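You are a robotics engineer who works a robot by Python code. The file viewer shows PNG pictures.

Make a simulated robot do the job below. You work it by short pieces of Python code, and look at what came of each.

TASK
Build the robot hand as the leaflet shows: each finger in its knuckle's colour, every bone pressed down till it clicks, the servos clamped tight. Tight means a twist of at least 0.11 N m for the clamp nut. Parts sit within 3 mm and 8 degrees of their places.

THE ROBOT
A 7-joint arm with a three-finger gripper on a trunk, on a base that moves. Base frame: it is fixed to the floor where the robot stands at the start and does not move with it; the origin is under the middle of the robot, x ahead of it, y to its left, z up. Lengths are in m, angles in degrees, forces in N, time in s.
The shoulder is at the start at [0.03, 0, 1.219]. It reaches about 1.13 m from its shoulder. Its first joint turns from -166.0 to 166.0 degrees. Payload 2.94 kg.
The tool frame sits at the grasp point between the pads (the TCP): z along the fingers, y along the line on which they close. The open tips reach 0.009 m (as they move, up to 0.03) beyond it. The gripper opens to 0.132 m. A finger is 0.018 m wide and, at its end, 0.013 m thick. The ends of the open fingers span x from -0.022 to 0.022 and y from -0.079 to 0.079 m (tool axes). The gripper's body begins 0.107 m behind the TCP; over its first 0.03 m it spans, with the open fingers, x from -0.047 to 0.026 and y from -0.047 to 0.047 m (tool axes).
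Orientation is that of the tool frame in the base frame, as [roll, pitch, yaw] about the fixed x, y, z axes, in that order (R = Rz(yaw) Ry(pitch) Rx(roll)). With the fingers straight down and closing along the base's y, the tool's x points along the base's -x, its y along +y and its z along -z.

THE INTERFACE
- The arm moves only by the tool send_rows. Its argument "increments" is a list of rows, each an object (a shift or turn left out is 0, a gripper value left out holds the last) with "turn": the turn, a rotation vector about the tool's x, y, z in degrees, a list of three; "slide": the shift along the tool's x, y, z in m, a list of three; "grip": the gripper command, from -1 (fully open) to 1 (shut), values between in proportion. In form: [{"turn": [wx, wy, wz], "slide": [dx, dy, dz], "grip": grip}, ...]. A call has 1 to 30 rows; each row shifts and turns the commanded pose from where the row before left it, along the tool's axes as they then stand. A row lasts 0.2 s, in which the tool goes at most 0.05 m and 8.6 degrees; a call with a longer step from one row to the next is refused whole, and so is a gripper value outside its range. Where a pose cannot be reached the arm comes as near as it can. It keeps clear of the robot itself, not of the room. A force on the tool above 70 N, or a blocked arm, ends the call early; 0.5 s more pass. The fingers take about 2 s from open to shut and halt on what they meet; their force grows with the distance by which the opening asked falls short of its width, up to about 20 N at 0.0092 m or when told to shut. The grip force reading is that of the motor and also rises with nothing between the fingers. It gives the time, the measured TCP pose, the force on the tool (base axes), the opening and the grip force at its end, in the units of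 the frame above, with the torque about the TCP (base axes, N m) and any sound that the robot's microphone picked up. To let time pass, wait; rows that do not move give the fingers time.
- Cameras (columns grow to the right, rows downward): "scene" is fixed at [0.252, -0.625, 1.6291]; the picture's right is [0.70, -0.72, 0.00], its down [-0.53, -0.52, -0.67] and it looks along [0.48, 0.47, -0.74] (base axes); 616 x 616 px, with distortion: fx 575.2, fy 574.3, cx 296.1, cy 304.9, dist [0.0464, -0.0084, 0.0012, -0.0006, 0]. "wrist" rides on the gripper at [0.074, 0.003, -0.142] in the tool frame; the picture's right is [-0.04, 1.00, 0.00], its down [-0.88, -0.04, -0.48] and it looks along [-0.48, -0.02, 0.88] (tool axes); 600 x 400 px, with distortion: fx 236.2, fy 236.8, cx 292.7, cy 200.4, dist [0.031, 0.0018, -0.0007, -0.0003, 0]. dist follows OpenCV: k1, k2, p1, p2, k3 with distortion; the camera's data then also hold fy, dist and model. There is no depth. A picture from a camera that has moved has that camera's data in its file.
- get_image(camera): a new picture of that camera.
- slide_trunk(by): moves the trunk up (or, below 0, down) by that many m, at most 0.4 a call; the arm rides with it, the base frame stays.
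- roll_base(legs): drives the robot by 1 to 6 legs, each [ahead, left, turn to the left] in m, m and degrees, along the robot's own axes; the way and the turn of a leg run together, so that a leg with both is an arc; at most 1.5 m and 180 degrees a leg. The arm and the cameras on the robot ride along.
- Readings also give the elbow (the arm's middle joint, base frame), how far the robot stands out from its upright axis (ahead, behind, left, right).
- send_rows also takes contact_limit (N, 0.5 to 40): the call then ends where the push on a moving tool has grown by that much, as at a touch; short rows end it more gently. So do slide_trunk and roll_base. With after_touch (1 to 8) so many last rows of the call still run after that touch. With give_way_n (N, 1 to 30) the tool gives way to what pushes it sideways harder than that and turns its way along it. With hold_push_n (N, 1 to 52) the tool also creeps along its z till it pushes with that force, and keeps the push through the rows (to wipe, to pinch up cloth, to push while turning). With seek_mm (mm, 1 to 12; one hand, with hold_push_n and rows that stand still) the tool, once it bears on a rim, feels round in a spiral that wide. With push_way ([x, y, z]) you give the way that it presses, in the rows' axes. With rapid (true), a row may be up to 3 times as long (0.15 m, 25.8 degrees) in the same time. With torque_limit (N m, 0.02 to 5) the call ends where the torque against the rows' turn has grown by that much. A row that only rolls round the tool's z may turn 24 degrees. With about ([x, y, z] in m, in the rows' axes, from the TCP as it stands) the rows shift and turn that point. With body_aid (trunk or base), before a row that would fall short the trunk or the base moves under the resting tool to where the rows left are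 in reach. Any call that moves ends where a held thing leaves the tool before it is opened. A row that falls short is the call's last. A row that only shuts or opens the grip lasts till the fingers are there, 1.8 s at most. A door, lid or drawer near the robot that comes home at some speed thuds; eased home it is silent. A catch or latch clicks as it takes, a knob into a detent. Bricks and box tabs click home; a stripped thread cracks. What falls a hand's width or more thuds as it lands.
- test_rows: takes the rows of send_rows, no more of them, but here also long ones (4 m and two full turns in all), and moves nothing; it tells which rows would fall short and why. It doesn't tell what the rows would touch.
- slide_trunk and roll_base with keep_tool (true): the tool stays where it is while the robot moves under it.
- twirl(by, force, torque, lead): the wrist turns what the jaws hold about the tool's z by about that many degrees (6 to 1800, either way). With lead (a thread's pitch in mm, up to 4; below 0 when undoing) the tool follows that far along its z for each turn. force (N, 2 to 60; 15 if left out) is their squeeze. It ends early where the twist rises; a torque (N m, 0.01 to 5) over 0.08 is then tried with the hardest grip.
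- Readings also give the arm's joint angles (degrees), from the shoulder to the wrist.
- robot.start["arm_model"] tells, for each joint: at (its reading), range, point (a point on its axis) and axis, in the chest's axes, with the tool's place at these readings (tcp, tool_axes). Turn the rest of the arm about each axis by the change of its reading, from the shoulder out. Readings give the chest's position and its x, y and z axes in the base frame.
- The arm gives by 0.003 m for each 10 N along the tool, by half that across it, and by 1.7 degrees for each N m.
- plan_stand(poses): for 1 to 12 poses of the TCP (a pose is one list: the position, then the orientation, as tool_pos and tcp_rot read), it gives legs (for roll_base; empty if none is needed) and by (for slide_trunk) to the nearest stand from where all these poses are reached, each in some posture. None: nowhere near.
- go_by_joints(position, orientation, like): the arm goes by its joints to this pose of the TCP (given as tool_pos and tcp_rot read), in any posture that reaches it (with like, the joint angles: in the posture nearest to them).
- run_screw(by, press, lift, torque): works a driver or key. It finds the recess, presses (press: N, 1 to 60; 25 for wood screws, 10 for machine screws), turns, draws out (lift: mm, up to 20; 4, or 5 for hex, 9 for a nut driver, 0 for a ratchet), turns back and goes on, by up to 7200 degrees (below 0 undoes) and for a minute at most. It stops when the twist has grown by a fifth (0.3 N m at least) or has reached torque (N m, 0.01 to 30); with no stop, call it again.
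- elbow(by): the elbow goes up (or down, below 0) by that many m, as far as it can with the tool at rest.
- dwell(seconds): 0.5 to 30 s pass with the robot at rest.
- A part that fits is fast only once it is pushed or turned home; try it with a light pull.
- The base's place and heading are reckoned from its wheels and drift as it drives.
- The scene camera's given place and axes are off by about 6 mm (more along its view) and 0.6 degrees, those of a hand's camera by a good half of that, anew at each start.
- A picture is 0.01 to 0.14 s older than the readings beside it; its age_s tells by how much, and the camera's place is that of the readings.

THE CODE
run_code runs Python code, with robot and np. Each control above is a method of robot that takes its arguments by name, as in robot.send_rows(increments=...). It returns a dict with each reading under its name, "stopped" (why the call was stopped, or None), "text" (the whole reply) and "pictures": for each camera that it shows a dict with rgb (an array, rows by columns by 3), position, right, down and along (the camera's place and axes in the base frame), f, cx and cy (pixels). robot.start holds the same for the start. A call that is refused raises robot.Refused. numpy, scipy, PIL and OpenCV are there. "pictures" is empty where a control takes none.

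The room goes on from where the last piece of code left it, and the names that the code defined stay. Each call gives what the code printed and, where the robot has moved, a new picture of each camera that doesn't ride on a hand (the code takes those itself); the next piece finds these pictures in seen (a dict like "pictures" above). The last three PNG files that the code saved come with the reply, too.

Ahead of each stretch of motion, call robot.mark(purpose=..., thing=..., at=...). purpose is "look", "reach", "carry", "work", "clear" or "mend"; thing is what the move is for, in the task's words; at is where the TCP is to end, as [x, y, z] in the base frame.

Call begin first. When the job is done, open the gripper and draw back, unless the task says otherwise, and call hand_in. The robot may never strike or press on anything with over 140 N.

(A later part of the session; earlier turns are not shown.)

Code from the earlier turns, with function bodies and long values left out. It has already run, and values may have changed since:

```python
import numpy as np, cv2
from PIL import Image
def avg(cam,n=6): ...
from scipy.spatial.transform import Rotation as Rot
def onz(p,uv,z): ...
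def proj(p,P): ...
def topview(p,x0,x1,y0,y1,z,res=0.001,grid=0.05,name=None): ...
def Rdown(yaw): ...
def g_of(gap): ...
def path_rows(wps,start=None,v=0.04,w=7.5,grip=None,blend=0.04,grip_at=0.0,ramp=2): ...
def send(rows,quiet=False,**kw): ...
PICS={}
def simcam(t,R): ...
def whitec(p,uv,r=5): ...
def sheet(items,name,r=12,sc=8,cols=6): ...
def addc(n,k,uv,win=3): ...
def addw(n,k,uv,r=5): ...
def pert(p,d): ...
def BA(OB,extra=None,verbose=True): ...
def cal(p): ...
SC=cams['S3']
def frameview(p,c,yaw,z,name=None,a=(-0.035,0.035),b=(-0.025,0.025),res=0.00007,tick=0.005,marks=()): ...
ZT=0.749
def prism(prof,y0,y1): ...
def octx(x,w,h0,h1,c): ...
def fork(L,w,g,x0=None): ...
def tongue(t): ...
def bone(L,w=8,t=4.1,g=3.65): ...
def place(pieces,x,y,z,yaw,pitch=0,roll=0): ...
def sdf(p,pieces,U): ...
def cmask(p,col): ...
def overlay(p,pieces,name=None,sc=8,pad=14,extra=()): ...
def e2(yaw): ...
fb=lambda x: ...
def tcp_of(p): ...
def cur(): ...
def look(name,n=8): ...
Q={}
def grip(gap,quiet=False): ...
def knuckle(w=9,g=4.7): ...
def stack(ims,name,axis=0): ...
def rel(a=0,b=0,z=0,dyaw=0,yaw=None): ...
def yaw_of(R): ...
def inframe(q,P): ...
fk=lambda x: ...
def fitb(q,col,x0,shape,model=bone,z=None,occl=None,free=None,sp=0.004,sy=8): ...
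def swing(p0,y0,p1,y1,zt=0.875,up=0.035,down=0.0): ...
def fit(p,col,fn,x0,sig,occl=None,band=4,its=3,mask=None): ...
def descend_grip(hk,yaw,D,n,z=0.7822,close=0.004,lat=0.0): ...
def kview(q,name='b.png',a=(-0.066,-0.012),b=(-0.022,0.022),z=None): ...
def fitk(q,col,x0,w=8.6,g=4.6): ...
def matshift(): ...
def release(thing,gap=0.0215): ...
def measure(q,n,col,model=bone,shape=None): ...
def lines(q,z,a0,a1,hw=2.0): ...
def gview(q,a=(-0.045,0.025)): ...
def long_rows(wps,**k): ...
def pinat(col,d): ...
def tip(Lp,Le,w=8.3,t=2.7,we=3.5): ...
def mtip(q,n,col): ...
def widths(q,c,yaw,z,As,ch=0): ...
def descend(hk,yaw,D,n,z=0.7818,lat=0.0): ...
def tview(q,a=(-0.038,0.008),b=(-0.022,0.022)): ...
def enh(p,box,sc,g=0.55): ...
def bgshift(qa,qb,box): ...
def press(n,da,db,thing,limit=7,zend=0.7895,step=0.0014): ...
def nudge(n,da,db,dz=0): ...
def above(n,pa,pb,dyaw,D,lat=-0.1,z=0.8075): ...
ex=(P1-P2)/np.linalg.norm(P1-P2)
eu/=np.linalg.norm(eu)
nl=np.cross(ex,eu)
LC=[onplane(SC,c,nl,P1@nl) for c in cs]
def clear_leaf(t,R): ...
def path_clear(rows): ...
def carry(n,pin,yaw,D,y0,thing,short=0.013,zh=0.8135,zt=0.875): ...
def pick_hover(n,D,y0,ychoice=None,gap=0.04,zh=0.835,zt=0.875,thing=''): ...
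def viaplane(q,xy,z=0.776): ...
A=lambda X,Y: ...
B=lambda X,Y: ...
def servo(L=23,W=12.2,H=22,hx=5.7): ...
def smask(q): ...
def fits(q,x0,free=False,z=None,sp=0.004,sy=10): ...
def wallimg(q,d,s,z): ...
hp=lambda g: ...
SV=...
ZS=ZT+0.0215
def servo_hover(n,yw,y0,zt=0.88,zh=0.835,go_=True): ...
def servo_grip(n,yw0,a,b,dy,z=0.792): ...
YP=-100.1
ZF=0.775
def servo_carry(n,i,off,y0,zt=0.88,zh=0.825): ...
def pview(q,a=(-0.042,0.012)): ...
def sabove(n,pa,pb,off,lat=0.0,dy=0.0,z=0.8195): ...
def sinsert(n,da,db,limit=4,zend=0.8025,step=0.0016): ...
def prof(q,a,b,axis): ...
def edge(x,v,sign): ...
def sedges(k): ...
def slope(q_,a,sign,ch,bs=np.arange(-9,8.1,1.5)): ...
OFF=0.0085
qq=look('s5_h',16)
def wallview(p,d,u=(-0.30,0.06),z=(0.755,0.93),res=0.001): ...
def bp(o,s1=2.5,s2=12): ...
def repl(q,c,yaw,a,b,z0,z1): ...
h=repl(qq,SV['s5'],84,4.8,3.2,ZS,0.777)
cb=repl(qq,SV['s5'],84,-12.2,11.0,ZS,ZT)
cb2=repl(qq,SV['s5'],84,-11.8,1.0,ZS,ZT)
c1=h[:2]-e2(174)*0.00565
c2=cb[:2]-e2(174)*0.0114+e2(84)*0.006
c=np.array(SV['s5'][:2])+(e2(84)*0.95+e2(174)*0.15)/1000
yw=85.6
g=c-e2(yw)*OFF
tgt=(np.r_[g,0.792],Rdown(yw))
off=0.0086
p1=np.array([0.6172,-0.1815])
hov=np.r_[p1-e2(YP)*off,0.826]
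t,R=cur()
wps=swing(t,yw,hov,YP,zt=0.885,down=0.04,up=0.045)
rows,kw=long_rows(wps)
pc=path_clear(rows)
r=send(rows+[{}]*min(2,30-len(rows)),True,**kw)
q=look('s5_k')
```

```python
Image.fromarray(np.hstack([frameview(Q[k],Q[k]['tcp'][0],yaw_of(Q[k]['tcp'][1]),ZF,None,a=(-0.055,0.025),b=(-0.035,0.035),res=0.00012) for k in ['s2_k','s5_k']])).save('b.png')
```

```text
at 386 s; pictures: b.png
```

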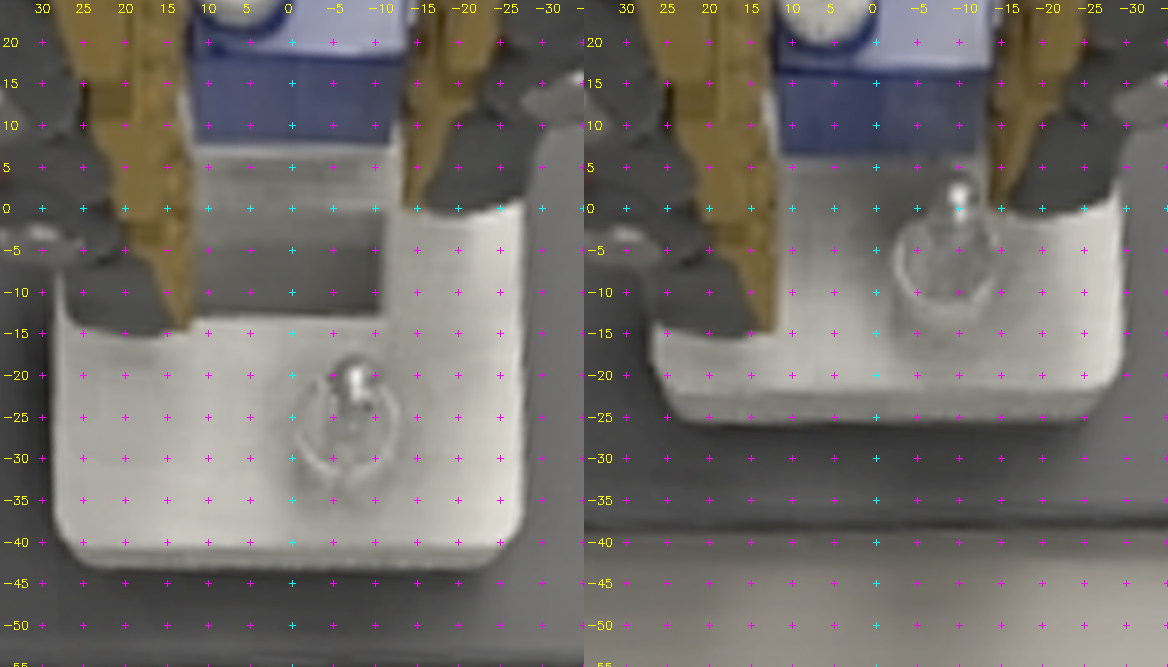

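```python
def profz(q,a,b,axis,z):
    t,R=q['tcp']; y=yaw_of(R); res=0.00005
    A,B=np.meshgrid(np.arange(a[0],a[1],res),np.arange(b[0],b[1],res),indexing='ij')
    e=e2(y);l=e2(y+90)
    P=np.stack([t[0]+A*e[0]+B*l[0],t[1]+A*e[1]+B*l[1],np.full_like(A,z)],-1)
    uv=proj(q,P).astype(np.float32); o=cv2.remap(q['rgb'],uv[...,0],uv[...,1],cv2.INTER_CUBIC).astype(float)
    return ((A[:,0],o.mean(1)) if axis==0 else (B[0],o.mean(0)))
def fore(k,a0):
    q_=Q[k]; a0/=1000
    x,o=profz(q_,(a0-0.0016,a0+0.0025),(-0.02,0.02),0,ZF); et=edge(x,o.mean(1),1)
    eb=[]
    for bb in ((-0.02,-0.006),(0.006,0.02)):
        x,o=profz(q_,(a0-0.005,a0+0.005),bb,0,0.761); eb.append(edge(x,o.mean(1),1))
    x,o=profz(q_,(a0+0.003,a0+0.006),(0.024,0.033),1,ZF); l=edge(x,o.mean(1),-1)
    x,o=profz(q_,(a0+0.003,a0+0.006),(-0.033,-0.024),1,ZF); r_=edge(x,o.mean(1),1)
    x,o=profz(q_,(a0+0.003,a0+0.006),(-0.033,-0.024),1,ZF)
    print(k,'end top',et,'end bottom',eb,round(np.mean(eb),2),'sides',l,r_,'mid',round((l+r_)/2,2),'yaw',round(yaw_of(q_['tcp'][1]),2))
for k,a0 in [('s2_k',-40.6),('s2_a',-43.2),('s2_n',-42.3),('s2_p',-43.5),('s2_r',-44),('s5_k',-21.8)]:
    fore(k,a0); sedges(k)
```

```text
s2_k end top -40.6 end bottom [np.float64(-40.8), np.float64(-38.05)] -39.42 sides 28.45 -27.5 mid 0.47 yaw -100.13
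s2_k [ 0.6143 -0.1868  0.8252] -100.13 nextpocket near -13.05 servo edge 7.7 pocket -b -10.7 servo b -13.1 12.45
s2_a end top -43.2 end bottom [np.float64(-43.25), np.float64(-43.4)] -43.32 sides 27.55 -28.5 mid -0.47 yaw -99.99
s2_a [ 0.6158 -0.1901  0.8197] -99.99 nextpocket near -15.65 servo edge 5.1 pocket -b -11.5 servo b -12.4 12.45
s2_n end top -42.45 end bottom [np.float64(-42.65), np.float64(-42.6)] -42.62 sides 27.1 -29.3 mid -1.1 yaw -100.07
s2_n [ 0.616  -0.1908  0.8189] -100.07 nextpocket near -14.7 servo edge 4.6 pocket -b -12.35 servo b -12.55 12.35
s2_p end top -43.45 end bottom [np.float64(-44.1), np.float64(-43.5)] -43.8 sides 29.65 -26.75 mid 1.45 yaw -98.5
s2_p [ 0.6138 -0.1905  0.8077] -98.5 nextpocket near -16.0 servo edge 3.2 pocket -b -10.35 servo b -11.8 12.4
s2_r end top -43.9 end bottom [np.float64(-44.7), np.float64(-43.95)] -44.32 sides 28.8 -27.4 mid 0.7 yaw -98.5
s2_r [ 0.6157 -0.1923  0.8076] -98.5 nextpocket near -16.5 servo edge 2.65 pocket -b -11.75 servo b -13.45 11.05
s5_k end top -21.75 end bottom [np.float64(-21.8), np.float64(-22.1)] -21.95 sides 26.75 -29.4 mid -1.32 yaw -100.32
s5_k [ 0.6199 -0.1707  0.8258] -100.32 nextpocket near -18.1 servo edge 6.25 pocket -b -11.35 servo b -13.2 12.4
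at 386 s; pictures: none, as the robot has not moved
```

```python
q=sabove('s5',12.15,-1.15,off,lat=0.0,dy=0.15,z=0.8195); fore('s5_a',-25.4); sedges('s5_a')
```

```text
None [0.6174, -0.1734, 0.8205] [179.9, -0.2, 79.8] [-0.3, 0.4, 0.0]
err [-0.1  0.1  0.7]
[ 0.618  -0.1738  0.8202] -100.25506264272985
s5_a end top -25.7 end bottom [np.float64(-25.8), np.float64(-26.0)] -25.9 sides 27.9 -28.2 mid -0.15 yaw -100.26
s5_a [ 0.618  -0.1738  0.8202] -100.26 nextpocket near -15.0 servo edge 4.15 pocket -b -12.4 servo b -12.65 12.35
at 387 s; pictures: scene, b.png
```

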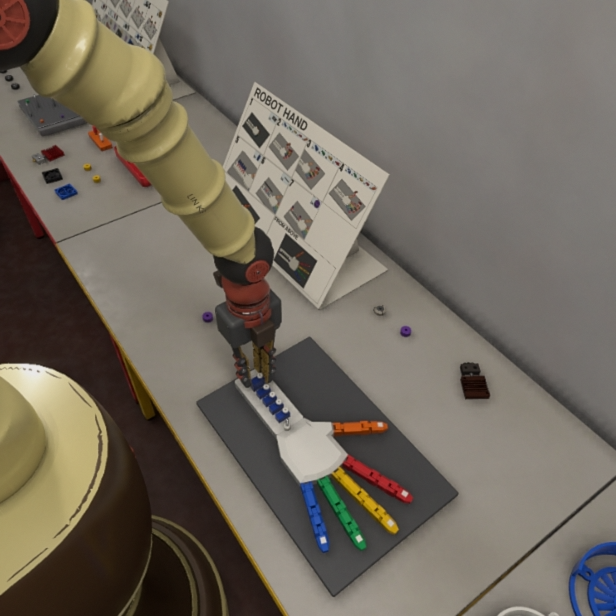

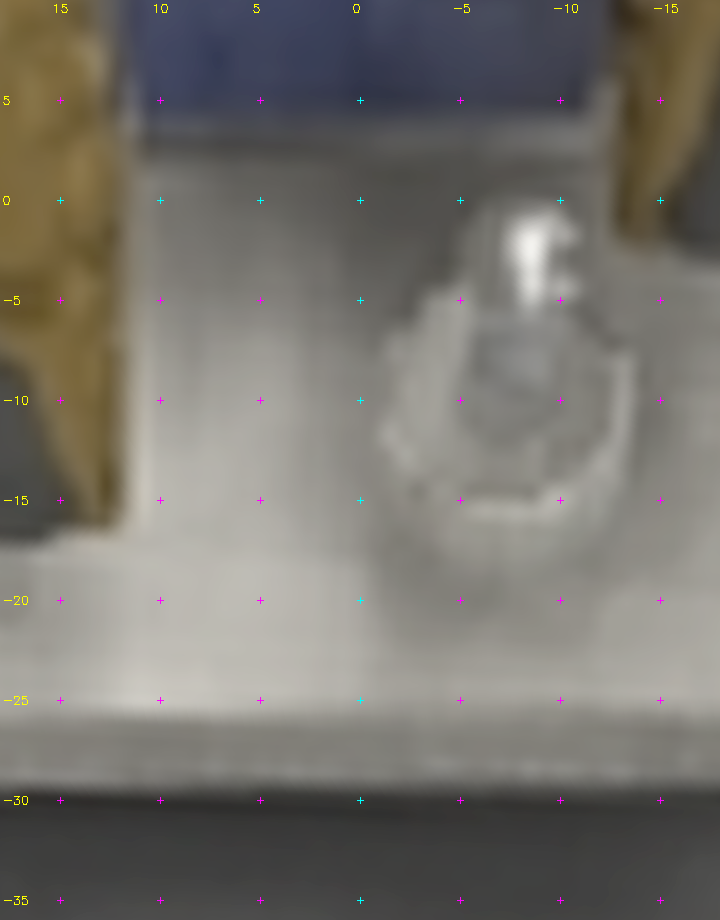

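```python
def sl2(k,a):
    q_=Q[k]; bs=np.arange(-9,9.1,1.5); es=[];et=[]
    for b in bs:
        x,o=prof(q_,a,((b-0.75)/1000,(b+0.75)/1000),0); es.append(edge(x,o[:,2]-o[:,0],1))
    c=np.polyfit(bs,es,1)
    e=c[1]/1000; x,o=prof(q_,(e+0.006,e+0.016),(-0.010,-0.002),0); e3=edge(x,o[:,2],1)/1000
    print(k,round(q_['tcp'][0][2],4),'bottom',round(np.degrees(c[0]),2),round(c[1],2),'top',slope(q_,(e3-0.002,e3+0.002),1,2,np.arange(-10,0.1,1.0)))
for k in ['s4_a','s4_n','s1_a','s2_k','s2_a','s2_n','s5_k','s5_a']: sl2(k,(0.001,0.010))
Image.fromarray(np.hstack([frameview(Q[k],Q[k]['tcp'][0],yaw_of(Q[k]['tcp'][1]),ZF,None,a=(-0.006,0.03),b=(-0.016,0.016),res=0.00006) for k in ['s2_a','s5_a']])).save('b.png')
```

```text
s4_a 0.8195 bottom -1.01 4.77 top (np.float64(0.49), np.float64(15.53))
s4_n 0.8172 bottom -0.37 3.75 top (np.float64(0.44), np.float64(14.38))
s1_a 0.8198 bottom -0.47 5.24 top (np.float64(1.93), np.float64(15.85))
s2_k 0.8252 bottom -0.24 7.7 top (np.float64(1.28), np.float64(18.68))
s2_a 0.8197 bottom 1.2 4.91 top (np.float64(0.91), np.float64(15.62))
s2_n 0.8189 bottom -0.57 4.7 top (np.float64(0.91), np.float64(15.26))
s5_k 0.8258 bottom -0.15 6.22 top (np.float64(-1.04), np.float64(16.87))
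s5_a 0.8202 bottom 0.45 4.04 top (np.float64(-0.52), np.float64(14.46))
at 387 s; pictures: b.png
```

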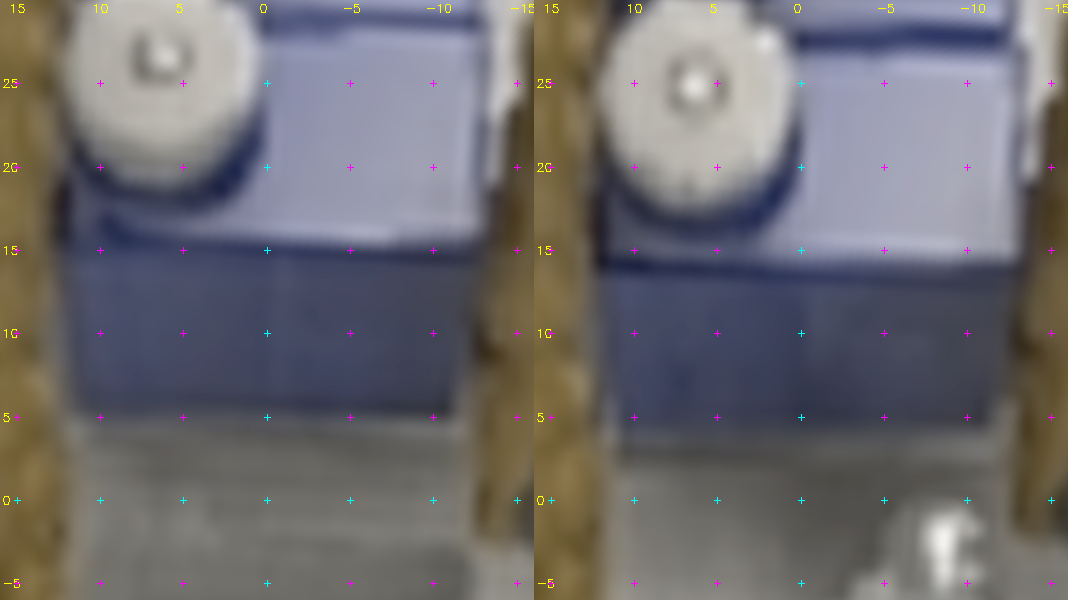

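```python
q=sinsert('s5',-0.7,0.1,zend=0.8035,limit=4.5,step=0.0014); fore('s5_p',-25.0); sedges('s5_p')
```

```text
stopped in row 8:  [0.6173, -0.174, 0.8151] [179.9, -0.2, 79.7] [-0.4, 0.1, -0.4] [0.02, 0.0, 0.01] 0.0235 []
[ 0.6174 -0.1737  0.8153] -100.31877751072584
s5_p end top -25.45 end bottom [np.float64(-25.4), np.float64(-25.65)] -25.52 sides 28.45 -27.95 mid 0.25 yaw -100.32
s5_p [ 0.6174 -0.1737  0.8153] -100.32 nextpocket near -19.5 servo edge 2.35 pocket -b -11.3 servo b -12.4 12.8
at 389 s; pictures: scene, b.png
```

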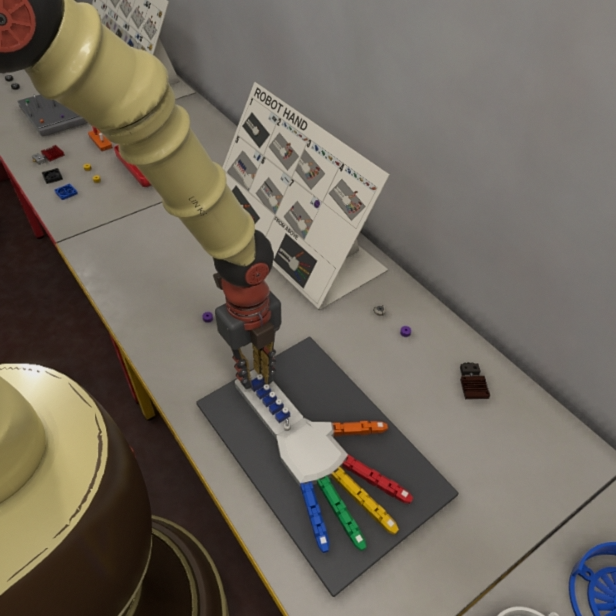

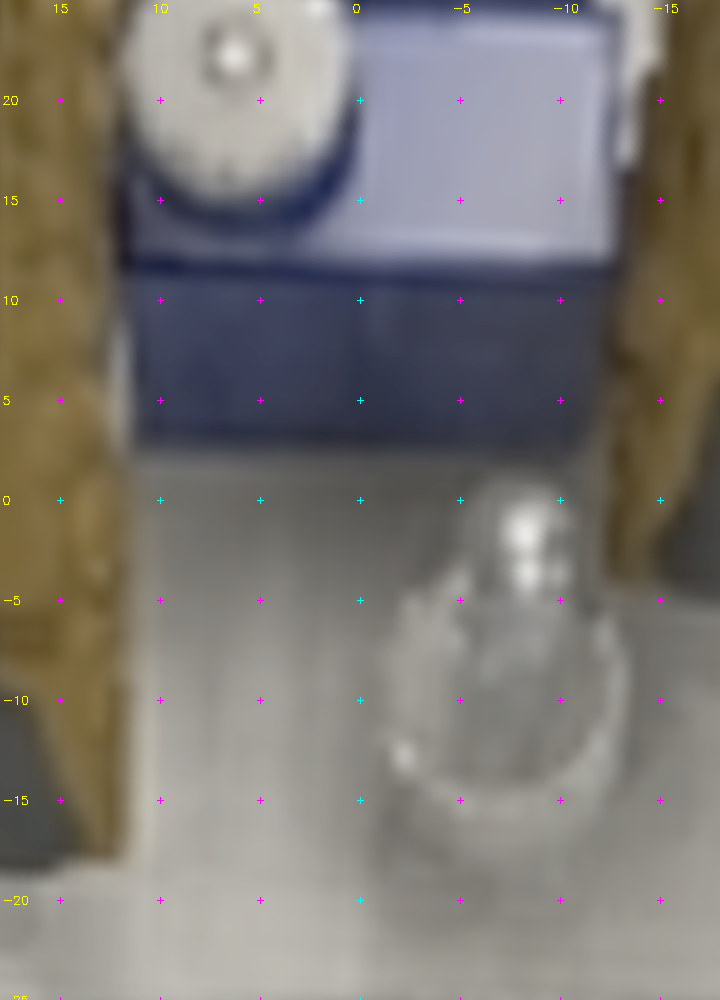

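```python
release('servo',0.028)
q=look('s5_r'); pview(q,a=(-0.02,0.04)); fore('s5_r',-25.4); sedges('s5_r')
```

```text
released 0.0278 [0.3, -0.8, -0.1] [0.6172, -0.1736, 0.815]
[ 0.6174 -0.1733  0.8152] -100.26356698136472
s5_r end top -25.05 end bottom [np.float64(-25.05), np.float64(-25.3)] -25.18 sides 28.45 -27.6 mid 0.42 yaw -100.26
s5_r [ 0.6174 -0.1733  0.8152] -100.26 nextpocket near -14.15 servo edge 2.65 pocket -b -9.45 servo b -11.85 11.8
at 390 s; pictures: scene, b.png
```

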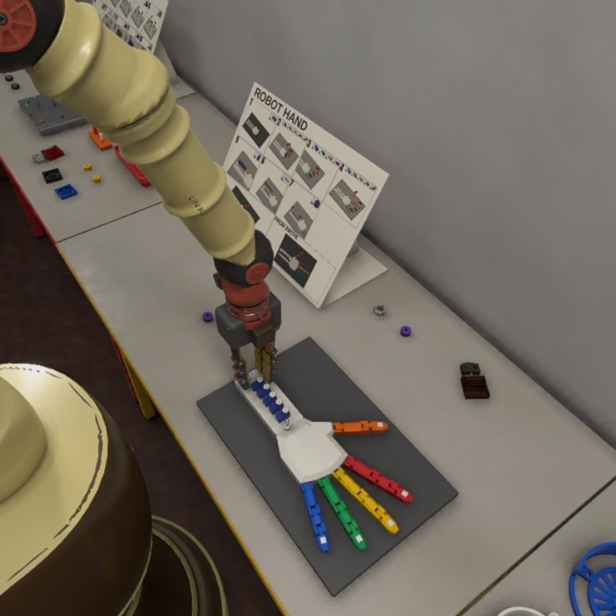

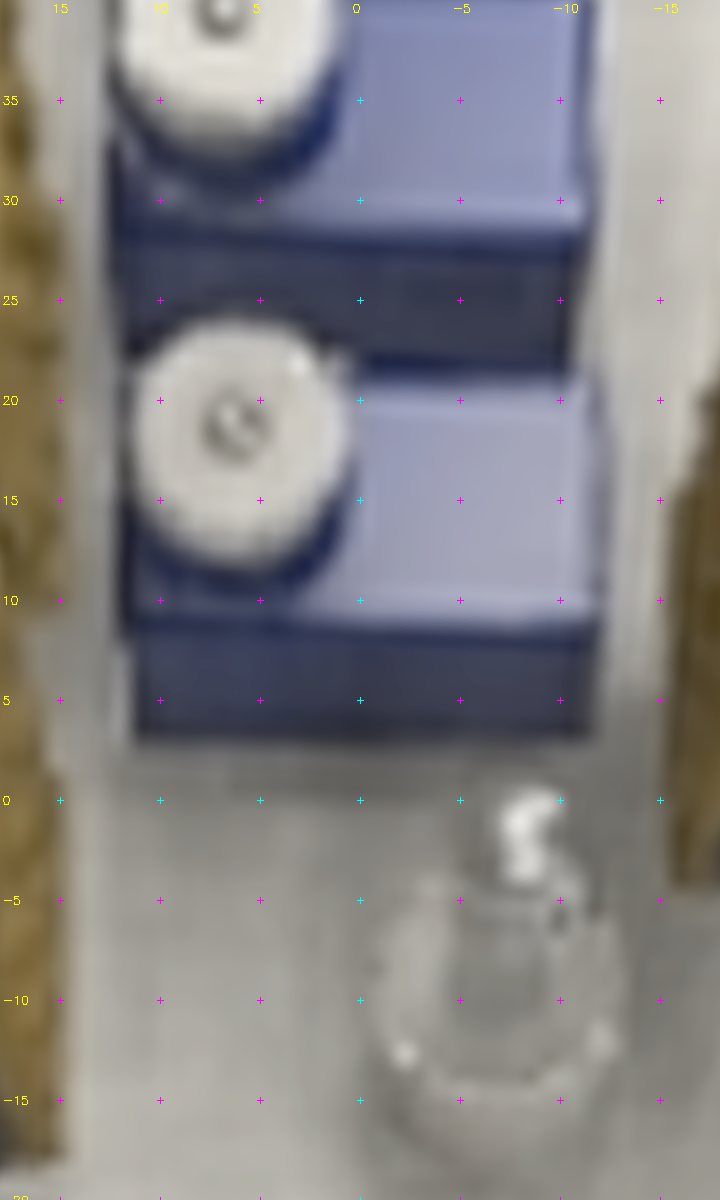

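```python
print(list(PICS.keys()))
Image.fromarray(PICS['leaf0']['rgb']).resize((1500,1000),Image.BICUBIC).save('a.png')
Image.fromarray(Q['op_h']['rgb']).resize((1500,1000),Image.BICUBIC).save('b.png')
print(LC,ex,eu,nl)
```

```text
['W2', 'palm0', 'leaf0', 'bp_h', 'W1', 'S3', 'bp_g', 'bp_c', 'bp_k', 'bp_k2', 'bp_k3', 'bp_k4', 'gp_h', 'gp_c', 'gp_k', 'gp_a', 'gp_p', 'yp_h', 'yp_c', 'yp_k', 'yp_a', 'yp_p', 'rp_h', 'rp_c', 'rp_k', 'rp_a', 'rp_p', 'op_h', 'op_c', 'op_k', 'op_a', 'op_p', 'bm_h', 'bm_c', 'bm_k', 'bm_a', 'bm_n', 'bm_p', 'gm_h', 'gm_c', 'gm_k', 'gm_a', 'gm_p', 'ym_h', 'ym_c', 'ym_k', 'ym_a', 'ym_p', 'rm_h', 'rm_c', 'rm_k', 'rm_a', 'rm_p', 'bt_h', 'bt_g', 'bt_c', 'bt_k', 'bt_a', 'bt_p', 'bt_s', 'bt_s2', 'gt_h', 'gt_c', 'gt_k', 'gt_a', 'gt_p', 'yt_h', 'yt_c', 'yt_k', 'yt_a', 'yt_n', 'yt_p', 'rt_h', 'rt_c', 'rt_k', 'rt_a', 'rt_p', 'ot_h', 'ot_c', 'ot_k', 'ot_a', 'ot_n', 'ot_w', 'ot_p', 's3_h', 's3_c', 's3_k', 's3_a', 's3_p', 's4_h', 's4_c', 's4_k', 's4_a', 's4_p', 's4_n', 's1_h', 's1_c', 's1_k', 's1_a', 's1_p', 's2_h', 's2_c', 's2_k', 's2_a', 's2_p', 's2_n', 's2_r', 's5_h', 's5_h2', 's5_c', 's5_k', 's5_a', 's5_p', 's5_r']
[array([1.0504, 0.265 , 1.0115]), array([ 0.9868, -0.1497,  1.0126]), array([ 0.8383, -0.1269,  0.7557]), array([0.9012, 0.2875, 0.7535])] [-0.1532 -0.9882 -0.0002] [ 0.4989 -0.0775  0.8632] [-0.853   0.1321  0.5048]
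at 390 s; pictures: a.png, b.png
```

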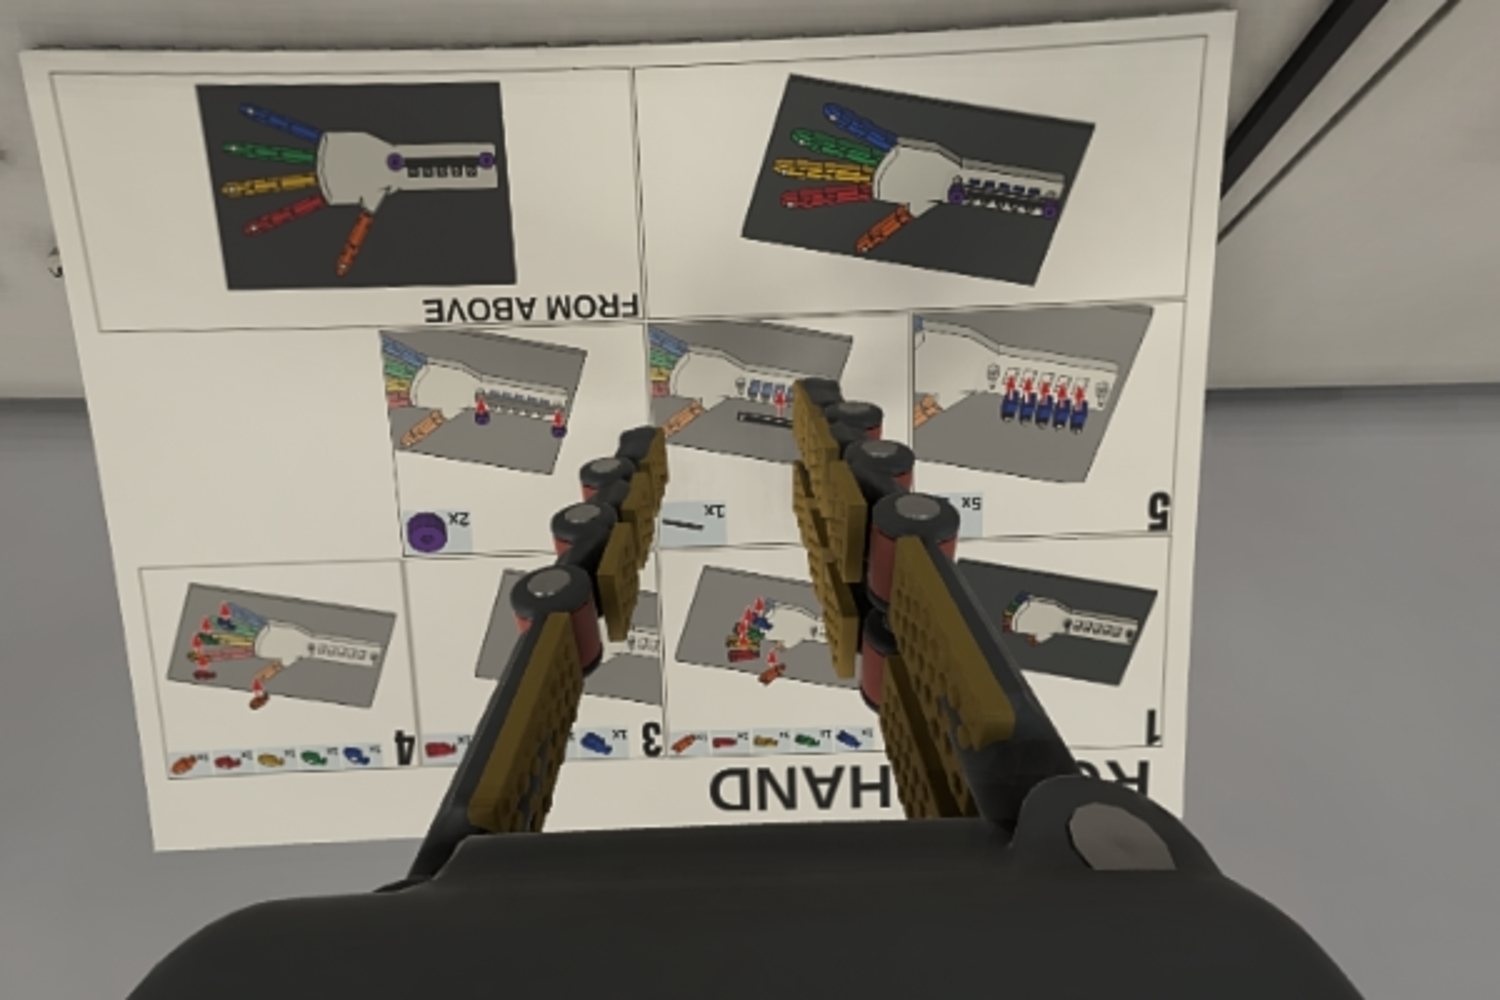

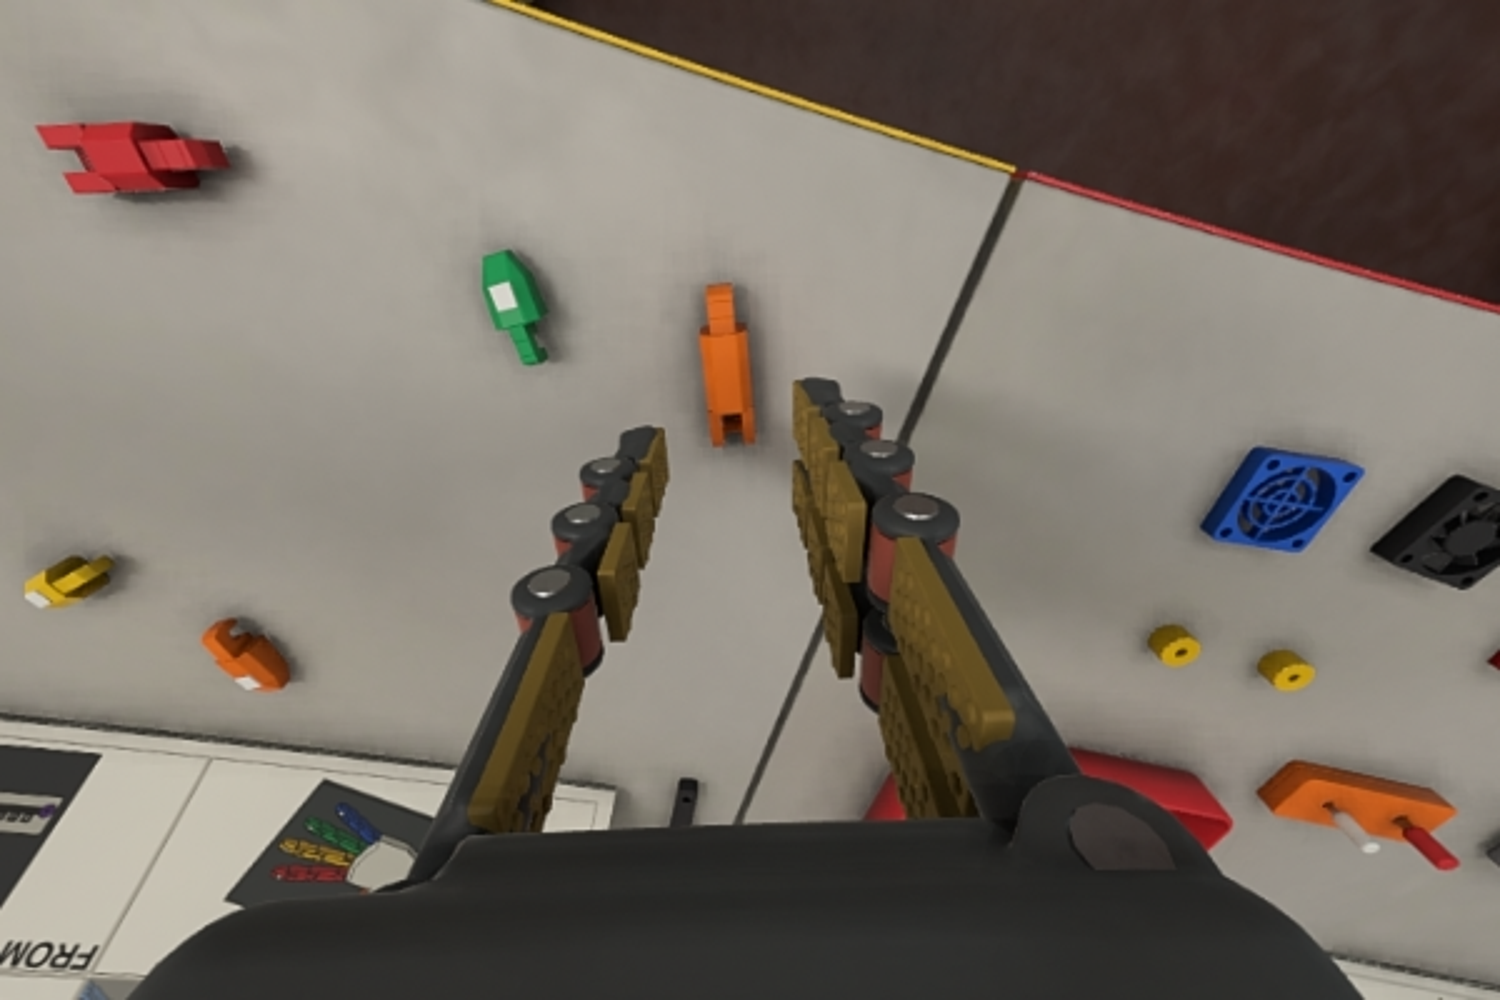

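```python
im=Image.fromarray(PICS['leaf0']['rgb']).rotate(180)
a=im.crop((600-345,400-228,600-145,400-120)).resize((1400,756),Image.BICUBIC); a.save('a.png')
s=avg('scene',8); S=dict(SC); S['rgb']=s['rgb']
L0=Q.get('leaf0')
if L0 is None:
    p=PICS['leaf0']; print(p.keys()); L0=dict(p); L0.update(simcam(*p['tcp'])); L0=cal(L0)
o=[topview(p,0.85,1.12,0.24,0.44,ZT+0.003,res=0.0005,grid=0.05) for p in (Q['op_h'],L0,S)]
Image.fromarray(np.hstack(o)).save('b.png')
```

```text
dict_keys(['position', 'right', 'down', 'along', 'f', 'cx', 'cy', 'fy', 'dist', 'model', 'age_s', 'rgb', 'sd', 'tcp', 'gap'])
at 390 s; pictures: a.png, b.png
```

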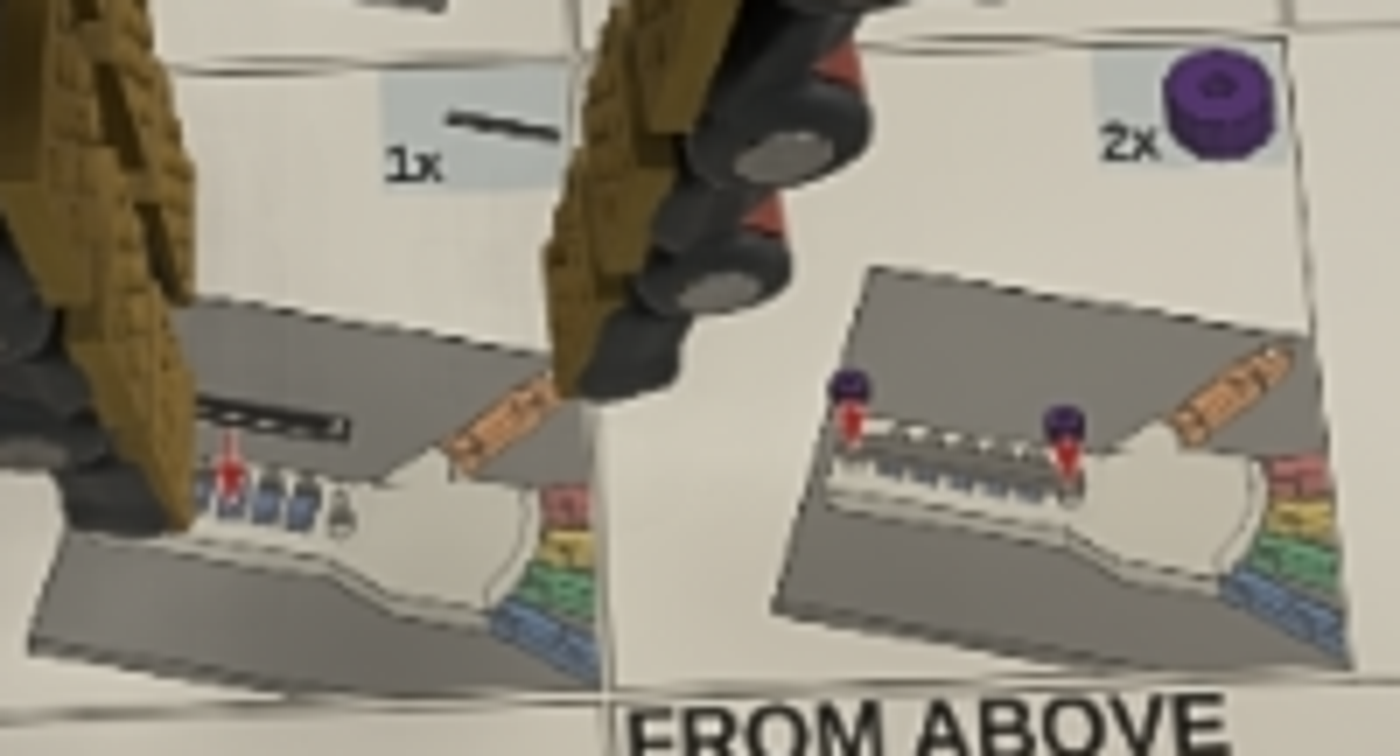

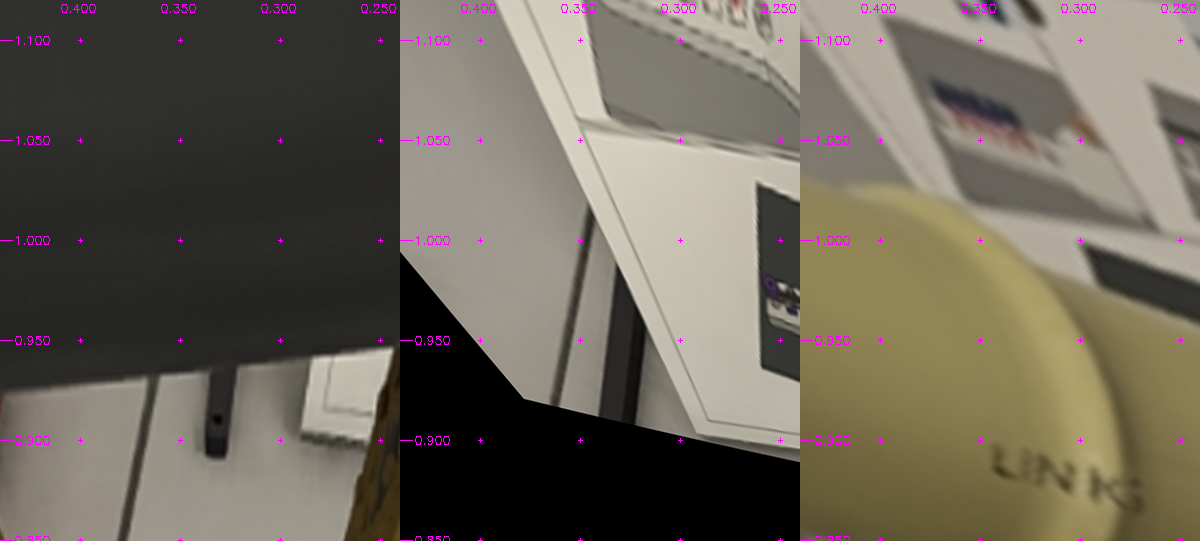

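```python
q_=Q['s5_h']; t,R=q_['tcp']
def intool(q_,uv,xplane):
    t,R=q_['tcp']; P=onz(q_,uv,0.7); C=R.inv().apply(q_['position']-t); D=R.inv().apply(P-t)-C
    return C+D*(xplane-C[0])/D[0]
for uv in [(500,352),(468,380),(449,420),(416,478),(378,630),(330,706)]:
    print(uv,np.round(intool(q_,np.array(uv)/2-0.25,0.009)*1000,1))
def clear2(t,R,half=0.0):
    pts=[[x,y,z] for x in (0.06,0.10) for y in (-0.02,0.022) for z in (-0.135,-0.175)]+[[x,y,z] for x in (-0.03,0,0.028) for y in (-0.048,0.048) for z in (-0.1,-0.13,-0.16)]+[[-0.048,y,z] for y in (-0.025,0.025) for z in (-0.107,-0.16)]+[[x,-y,z] for x in (-0.01,0.01) for y,z in ((0.028,0.03),(0.031,0.01),(0.033,-0.01),(0.036,-0.04),(0.042,-0.07),(0.047,-0.09))]+[[x,y,z] for x in (-0.022,0.022) for y,z in ((0.028,0.03),(0.036,-0.04),(0.047,-0.09))]+[[0.042*np.cos(a),0.042*np.sin(a),z] for a in np.arange(12)*np.pi/6 for z in (-0.18,-0.22,-0.268)]
    P=t+R.apply(pts); d=P-LC[3]; a=d@ex;b=d@eu;n=d@nl
    W=(LC[2]-LC[3])@ex;H=(LC[0]-LC[3])@eu
    dd=np.sqrt((a-np.clip(a,0,W))**2+(b-np.clip(b,0,H))**2+np.maximum(n,0)**2); i=dd.argmin(); return round(dd[i],4),pts[i]
BE=np.array([0.895,0.332]); by=-6.5
for s_ in (0.025,0.03,0.035,0.04,0.05):
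    g=BE+e2(by)*s_; print(s_,g,clear2(np.r_[g,0.779],Rdown(by)))
```

```text
(500, 352) [  9.  -30.3  19.4]
(468, 380) [  9.  -37.3  -3.2]
(449, 420) [  9.  -37.2 -28.5]
(416, 478) [  9.  -38.4 -54.3]
(378, 630) [  9.  -32.3 -92.9]
(330, 706) [   9.   -34.4 -104. ]
0.025 [0.9198 0.3292] (np.float64(0.0115), [-0.01, -0.033, -0.01])
0.03 [0.9248 0.3286] (np.float64(0.0117), [-0.01, -0.033, -0.01])
0.035 [0.9298 0.328 ] (np.float64(0.0098), [-0.01, -0.036, -0.04])
0.04 [0.9347 0.3275] (np.float64(0.0091), [-0.01, -0.036, -0.04])
0.05 [0.9447 0.3263] (np.float64(0.0039), [-0.03, -0.048, -0.1])
at 390 s; pictures: none, as the robot has not moved
```

```python
g=BE+e2(by)*0.037; hov=np.r_[g+e2(by+90)*0.003-e2(by)*0.003,0.828]; t,R=cur()
wps=swing(t,-100.2,hov,by,zt=0.878,up=0.045)
mid=np.r_[hov[:2]-e2(by)*0.05,0.865]; wps[3]=(np.r_[hov[:2]-e2(by)*0.07-e2(by+90)*0.03,0.875],Rdown(by-8)); wps.insert(4,(np.r_[hov[:2]-e2(by)*0.025,0.85],Rdown(by)))
wps[2]=(np.r_[(wps[1][0][:2]+wps[3][0][:2])/2,0.878],wps[2][1])
rows,kw=long_rows(wps,grip=g_of(0.028),grip_at=0.25)
tt,RR=cur(); m=[]
for r_ in rows:
    tt=tt+RR.apply(r_['slide']); RR=RR*Rot.from_rotvec(r_['turn'],degrees=True); m.append(clear2(tt,RR)[0])
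print(np.round(m,3),len(rows),kw); assert min(m)>0.012
robot.mark(purpose='reach',thing='clamp bar',at=[float(g[0]),float(g[1]),0.78])
r=send(rows+[{}]*2,True,**kw); print(r['stopped'],r['tool_pos'],r['tcp_rot'],r['joint angles'],r['trunk travel left (down, up)'],'err',np.round((cur()[0]-hov)*1000,1))
q=look('bar_h'); Image.fromarray(q['rgb']).resize((1200,800),Image.BICUBIC).save('a.png')
frameview(q,g,by,ZT+0.005,'b.png',a=(-0.05,0.11),b=(-0.06,0.03),res=0.00015,tick=0.01);
```

```text
[0.195 0.2   0.189 0.174 0.16  0.148 0.136 0.125 0.114 0.104 0.093 0.084 0.074 0.072 0.04  0.02  0.018] 17 {}
None [0.9284, 0.3323, 0.8262] [-179.5, 0.1, 173.5] [-30.3, 58.6, 13.8, 44.2, -0.4, 63.2, 37.0] [-0.168, 0.372] err [-0.7  1.2 -1.8]
at 394 s; pictures: scene, a.png, b.png
```

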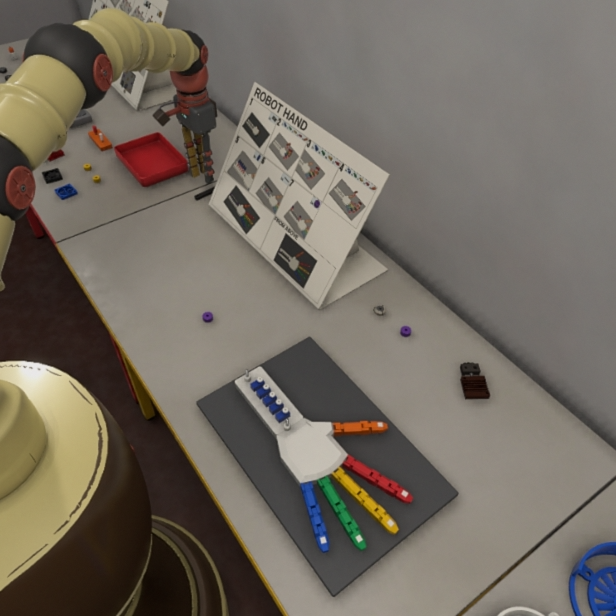

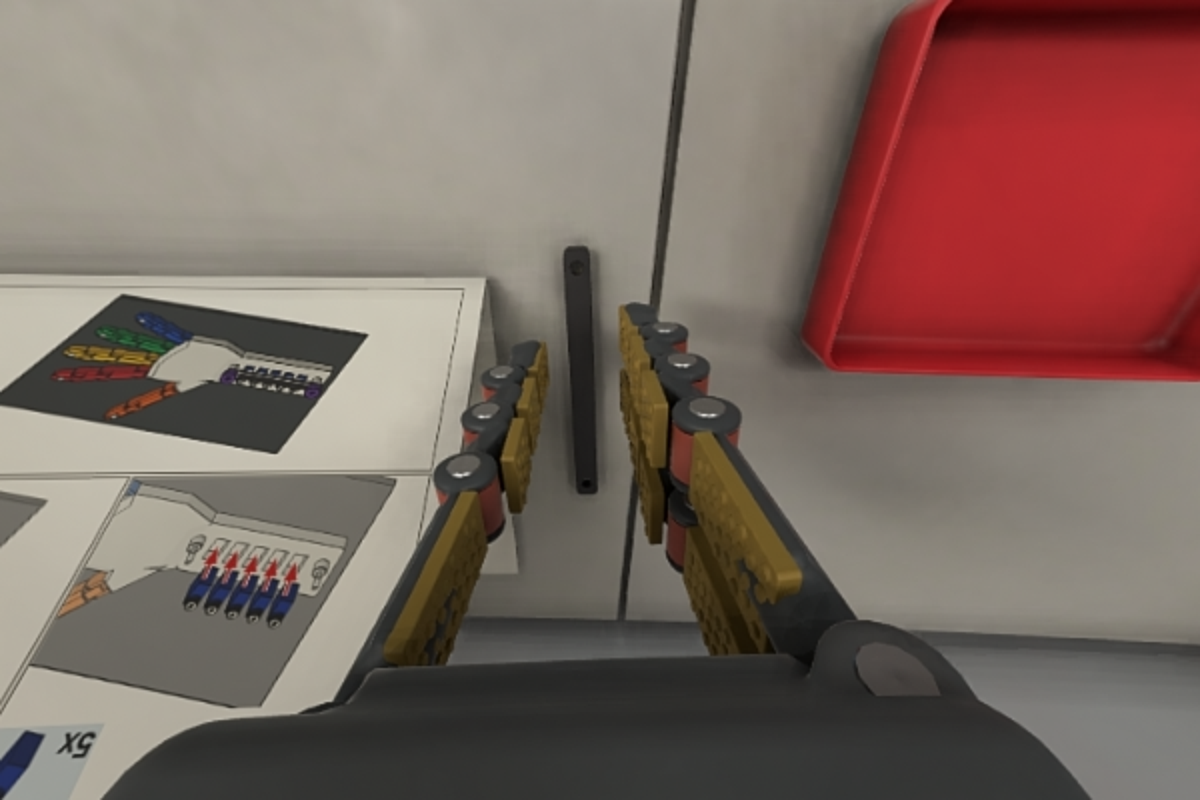

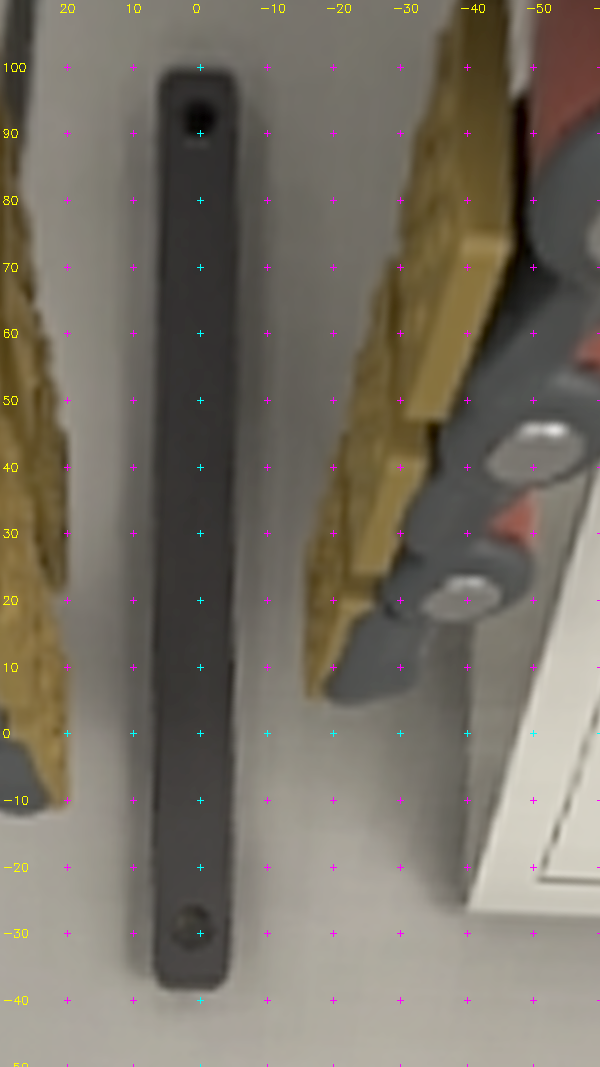

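```python
h1=g+(e2(by)*-29.2+e2(by+90)*1.3)/1000; h2=g+(e2(by)*92.3+e2(by+90)*0.3)/1000
yb=np.degrees(np.arctan2(*(h2-h1)[::-1])); gb=h1+e2(yb)*0.030; print(h1,h2,yb,gb,clear2(np.r_[gb,0.779],Rdown(yb)))
tgt=(np.r_[gb,0.7868],Rdown(yb))
rows=path_rows([(tgt[0]+[0,0,0.015],tgt[1]),tgt],v=0.02,blend=0.012,grip=g_of(0.022))
r=send(rows+[{}],True); print(r['stopped'],r['tool_pos'],r['tcp_rot'],r['contact_force'],r['finger_gap'])
q=look('bar_g'); t,R=q['tcp']
frameview(q,t,yaw_of(R),ZT+0.005,'b.png',a=(-0.045,0.11),b=(-0.03,0.03),res=0.00015,tick=0.01); print(t,yaw_of(R))
```

```text
[0.9029 0.3324] [1.0235 0.3177] -6.9715595540761575 [0.9327 0.3288] (np.float64(0.0102), [-0.01, -0.036, -0.04])
None [0.9308, 0.3287, 0.7862] [180.0, -0.1, 173.5] [0.0, 0.4, -0.8] 0.0221
[0.9309 0.3282 0.7867] -6.501278254952787
at 395 s; pictures: scene, b.png
```

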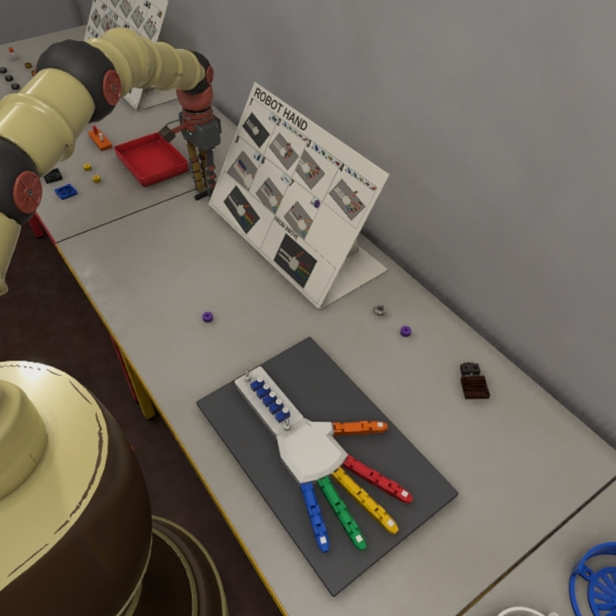

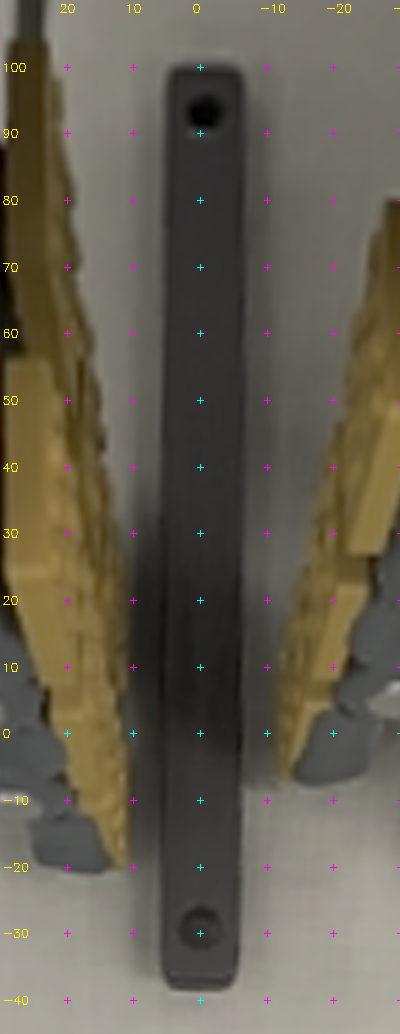

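```python
t,R=cur()
r=send([{'slide':[0,0,0.0032],'turn':[0,0,0.3]},{'slide':[0,0,0.003]},{}],True,contact_limit=4); print(r['stopped'],r['tool_pos'],r['tcp_rot'],r['contact_force'])
if not r['stopped']:
    r=send([{'grip':g_of(0.0)}],True); print(r['stopped'],r['tool_pos'],r['tcp_rot'],r['contact_force'],r['finger_gap'],r['grasp_force'])
q=look('bar_c'); t,R=q['tcp']
frameview(q,t,yaw_of(R),0.756,'b.png',a=(-0.045,0.11),b=(-0.03,0.03),res=0.00015,tick=0.01); print(t,yaw_of(R))
```

```text
None [0.9322, 0.3292, 0.7809] [180.0, -0.2, 173.0] [0.5, -0.4, -0.1]
None [0.9317, 0.3297, 0.7802] [179.6, 0.1, 173.0] [-0.4, -0.3, -0.1] 0.0119 19.9
[0.932  0.3291 0.7807] -7.061427824505516
at 398 s; pictures: scene, b.png
```

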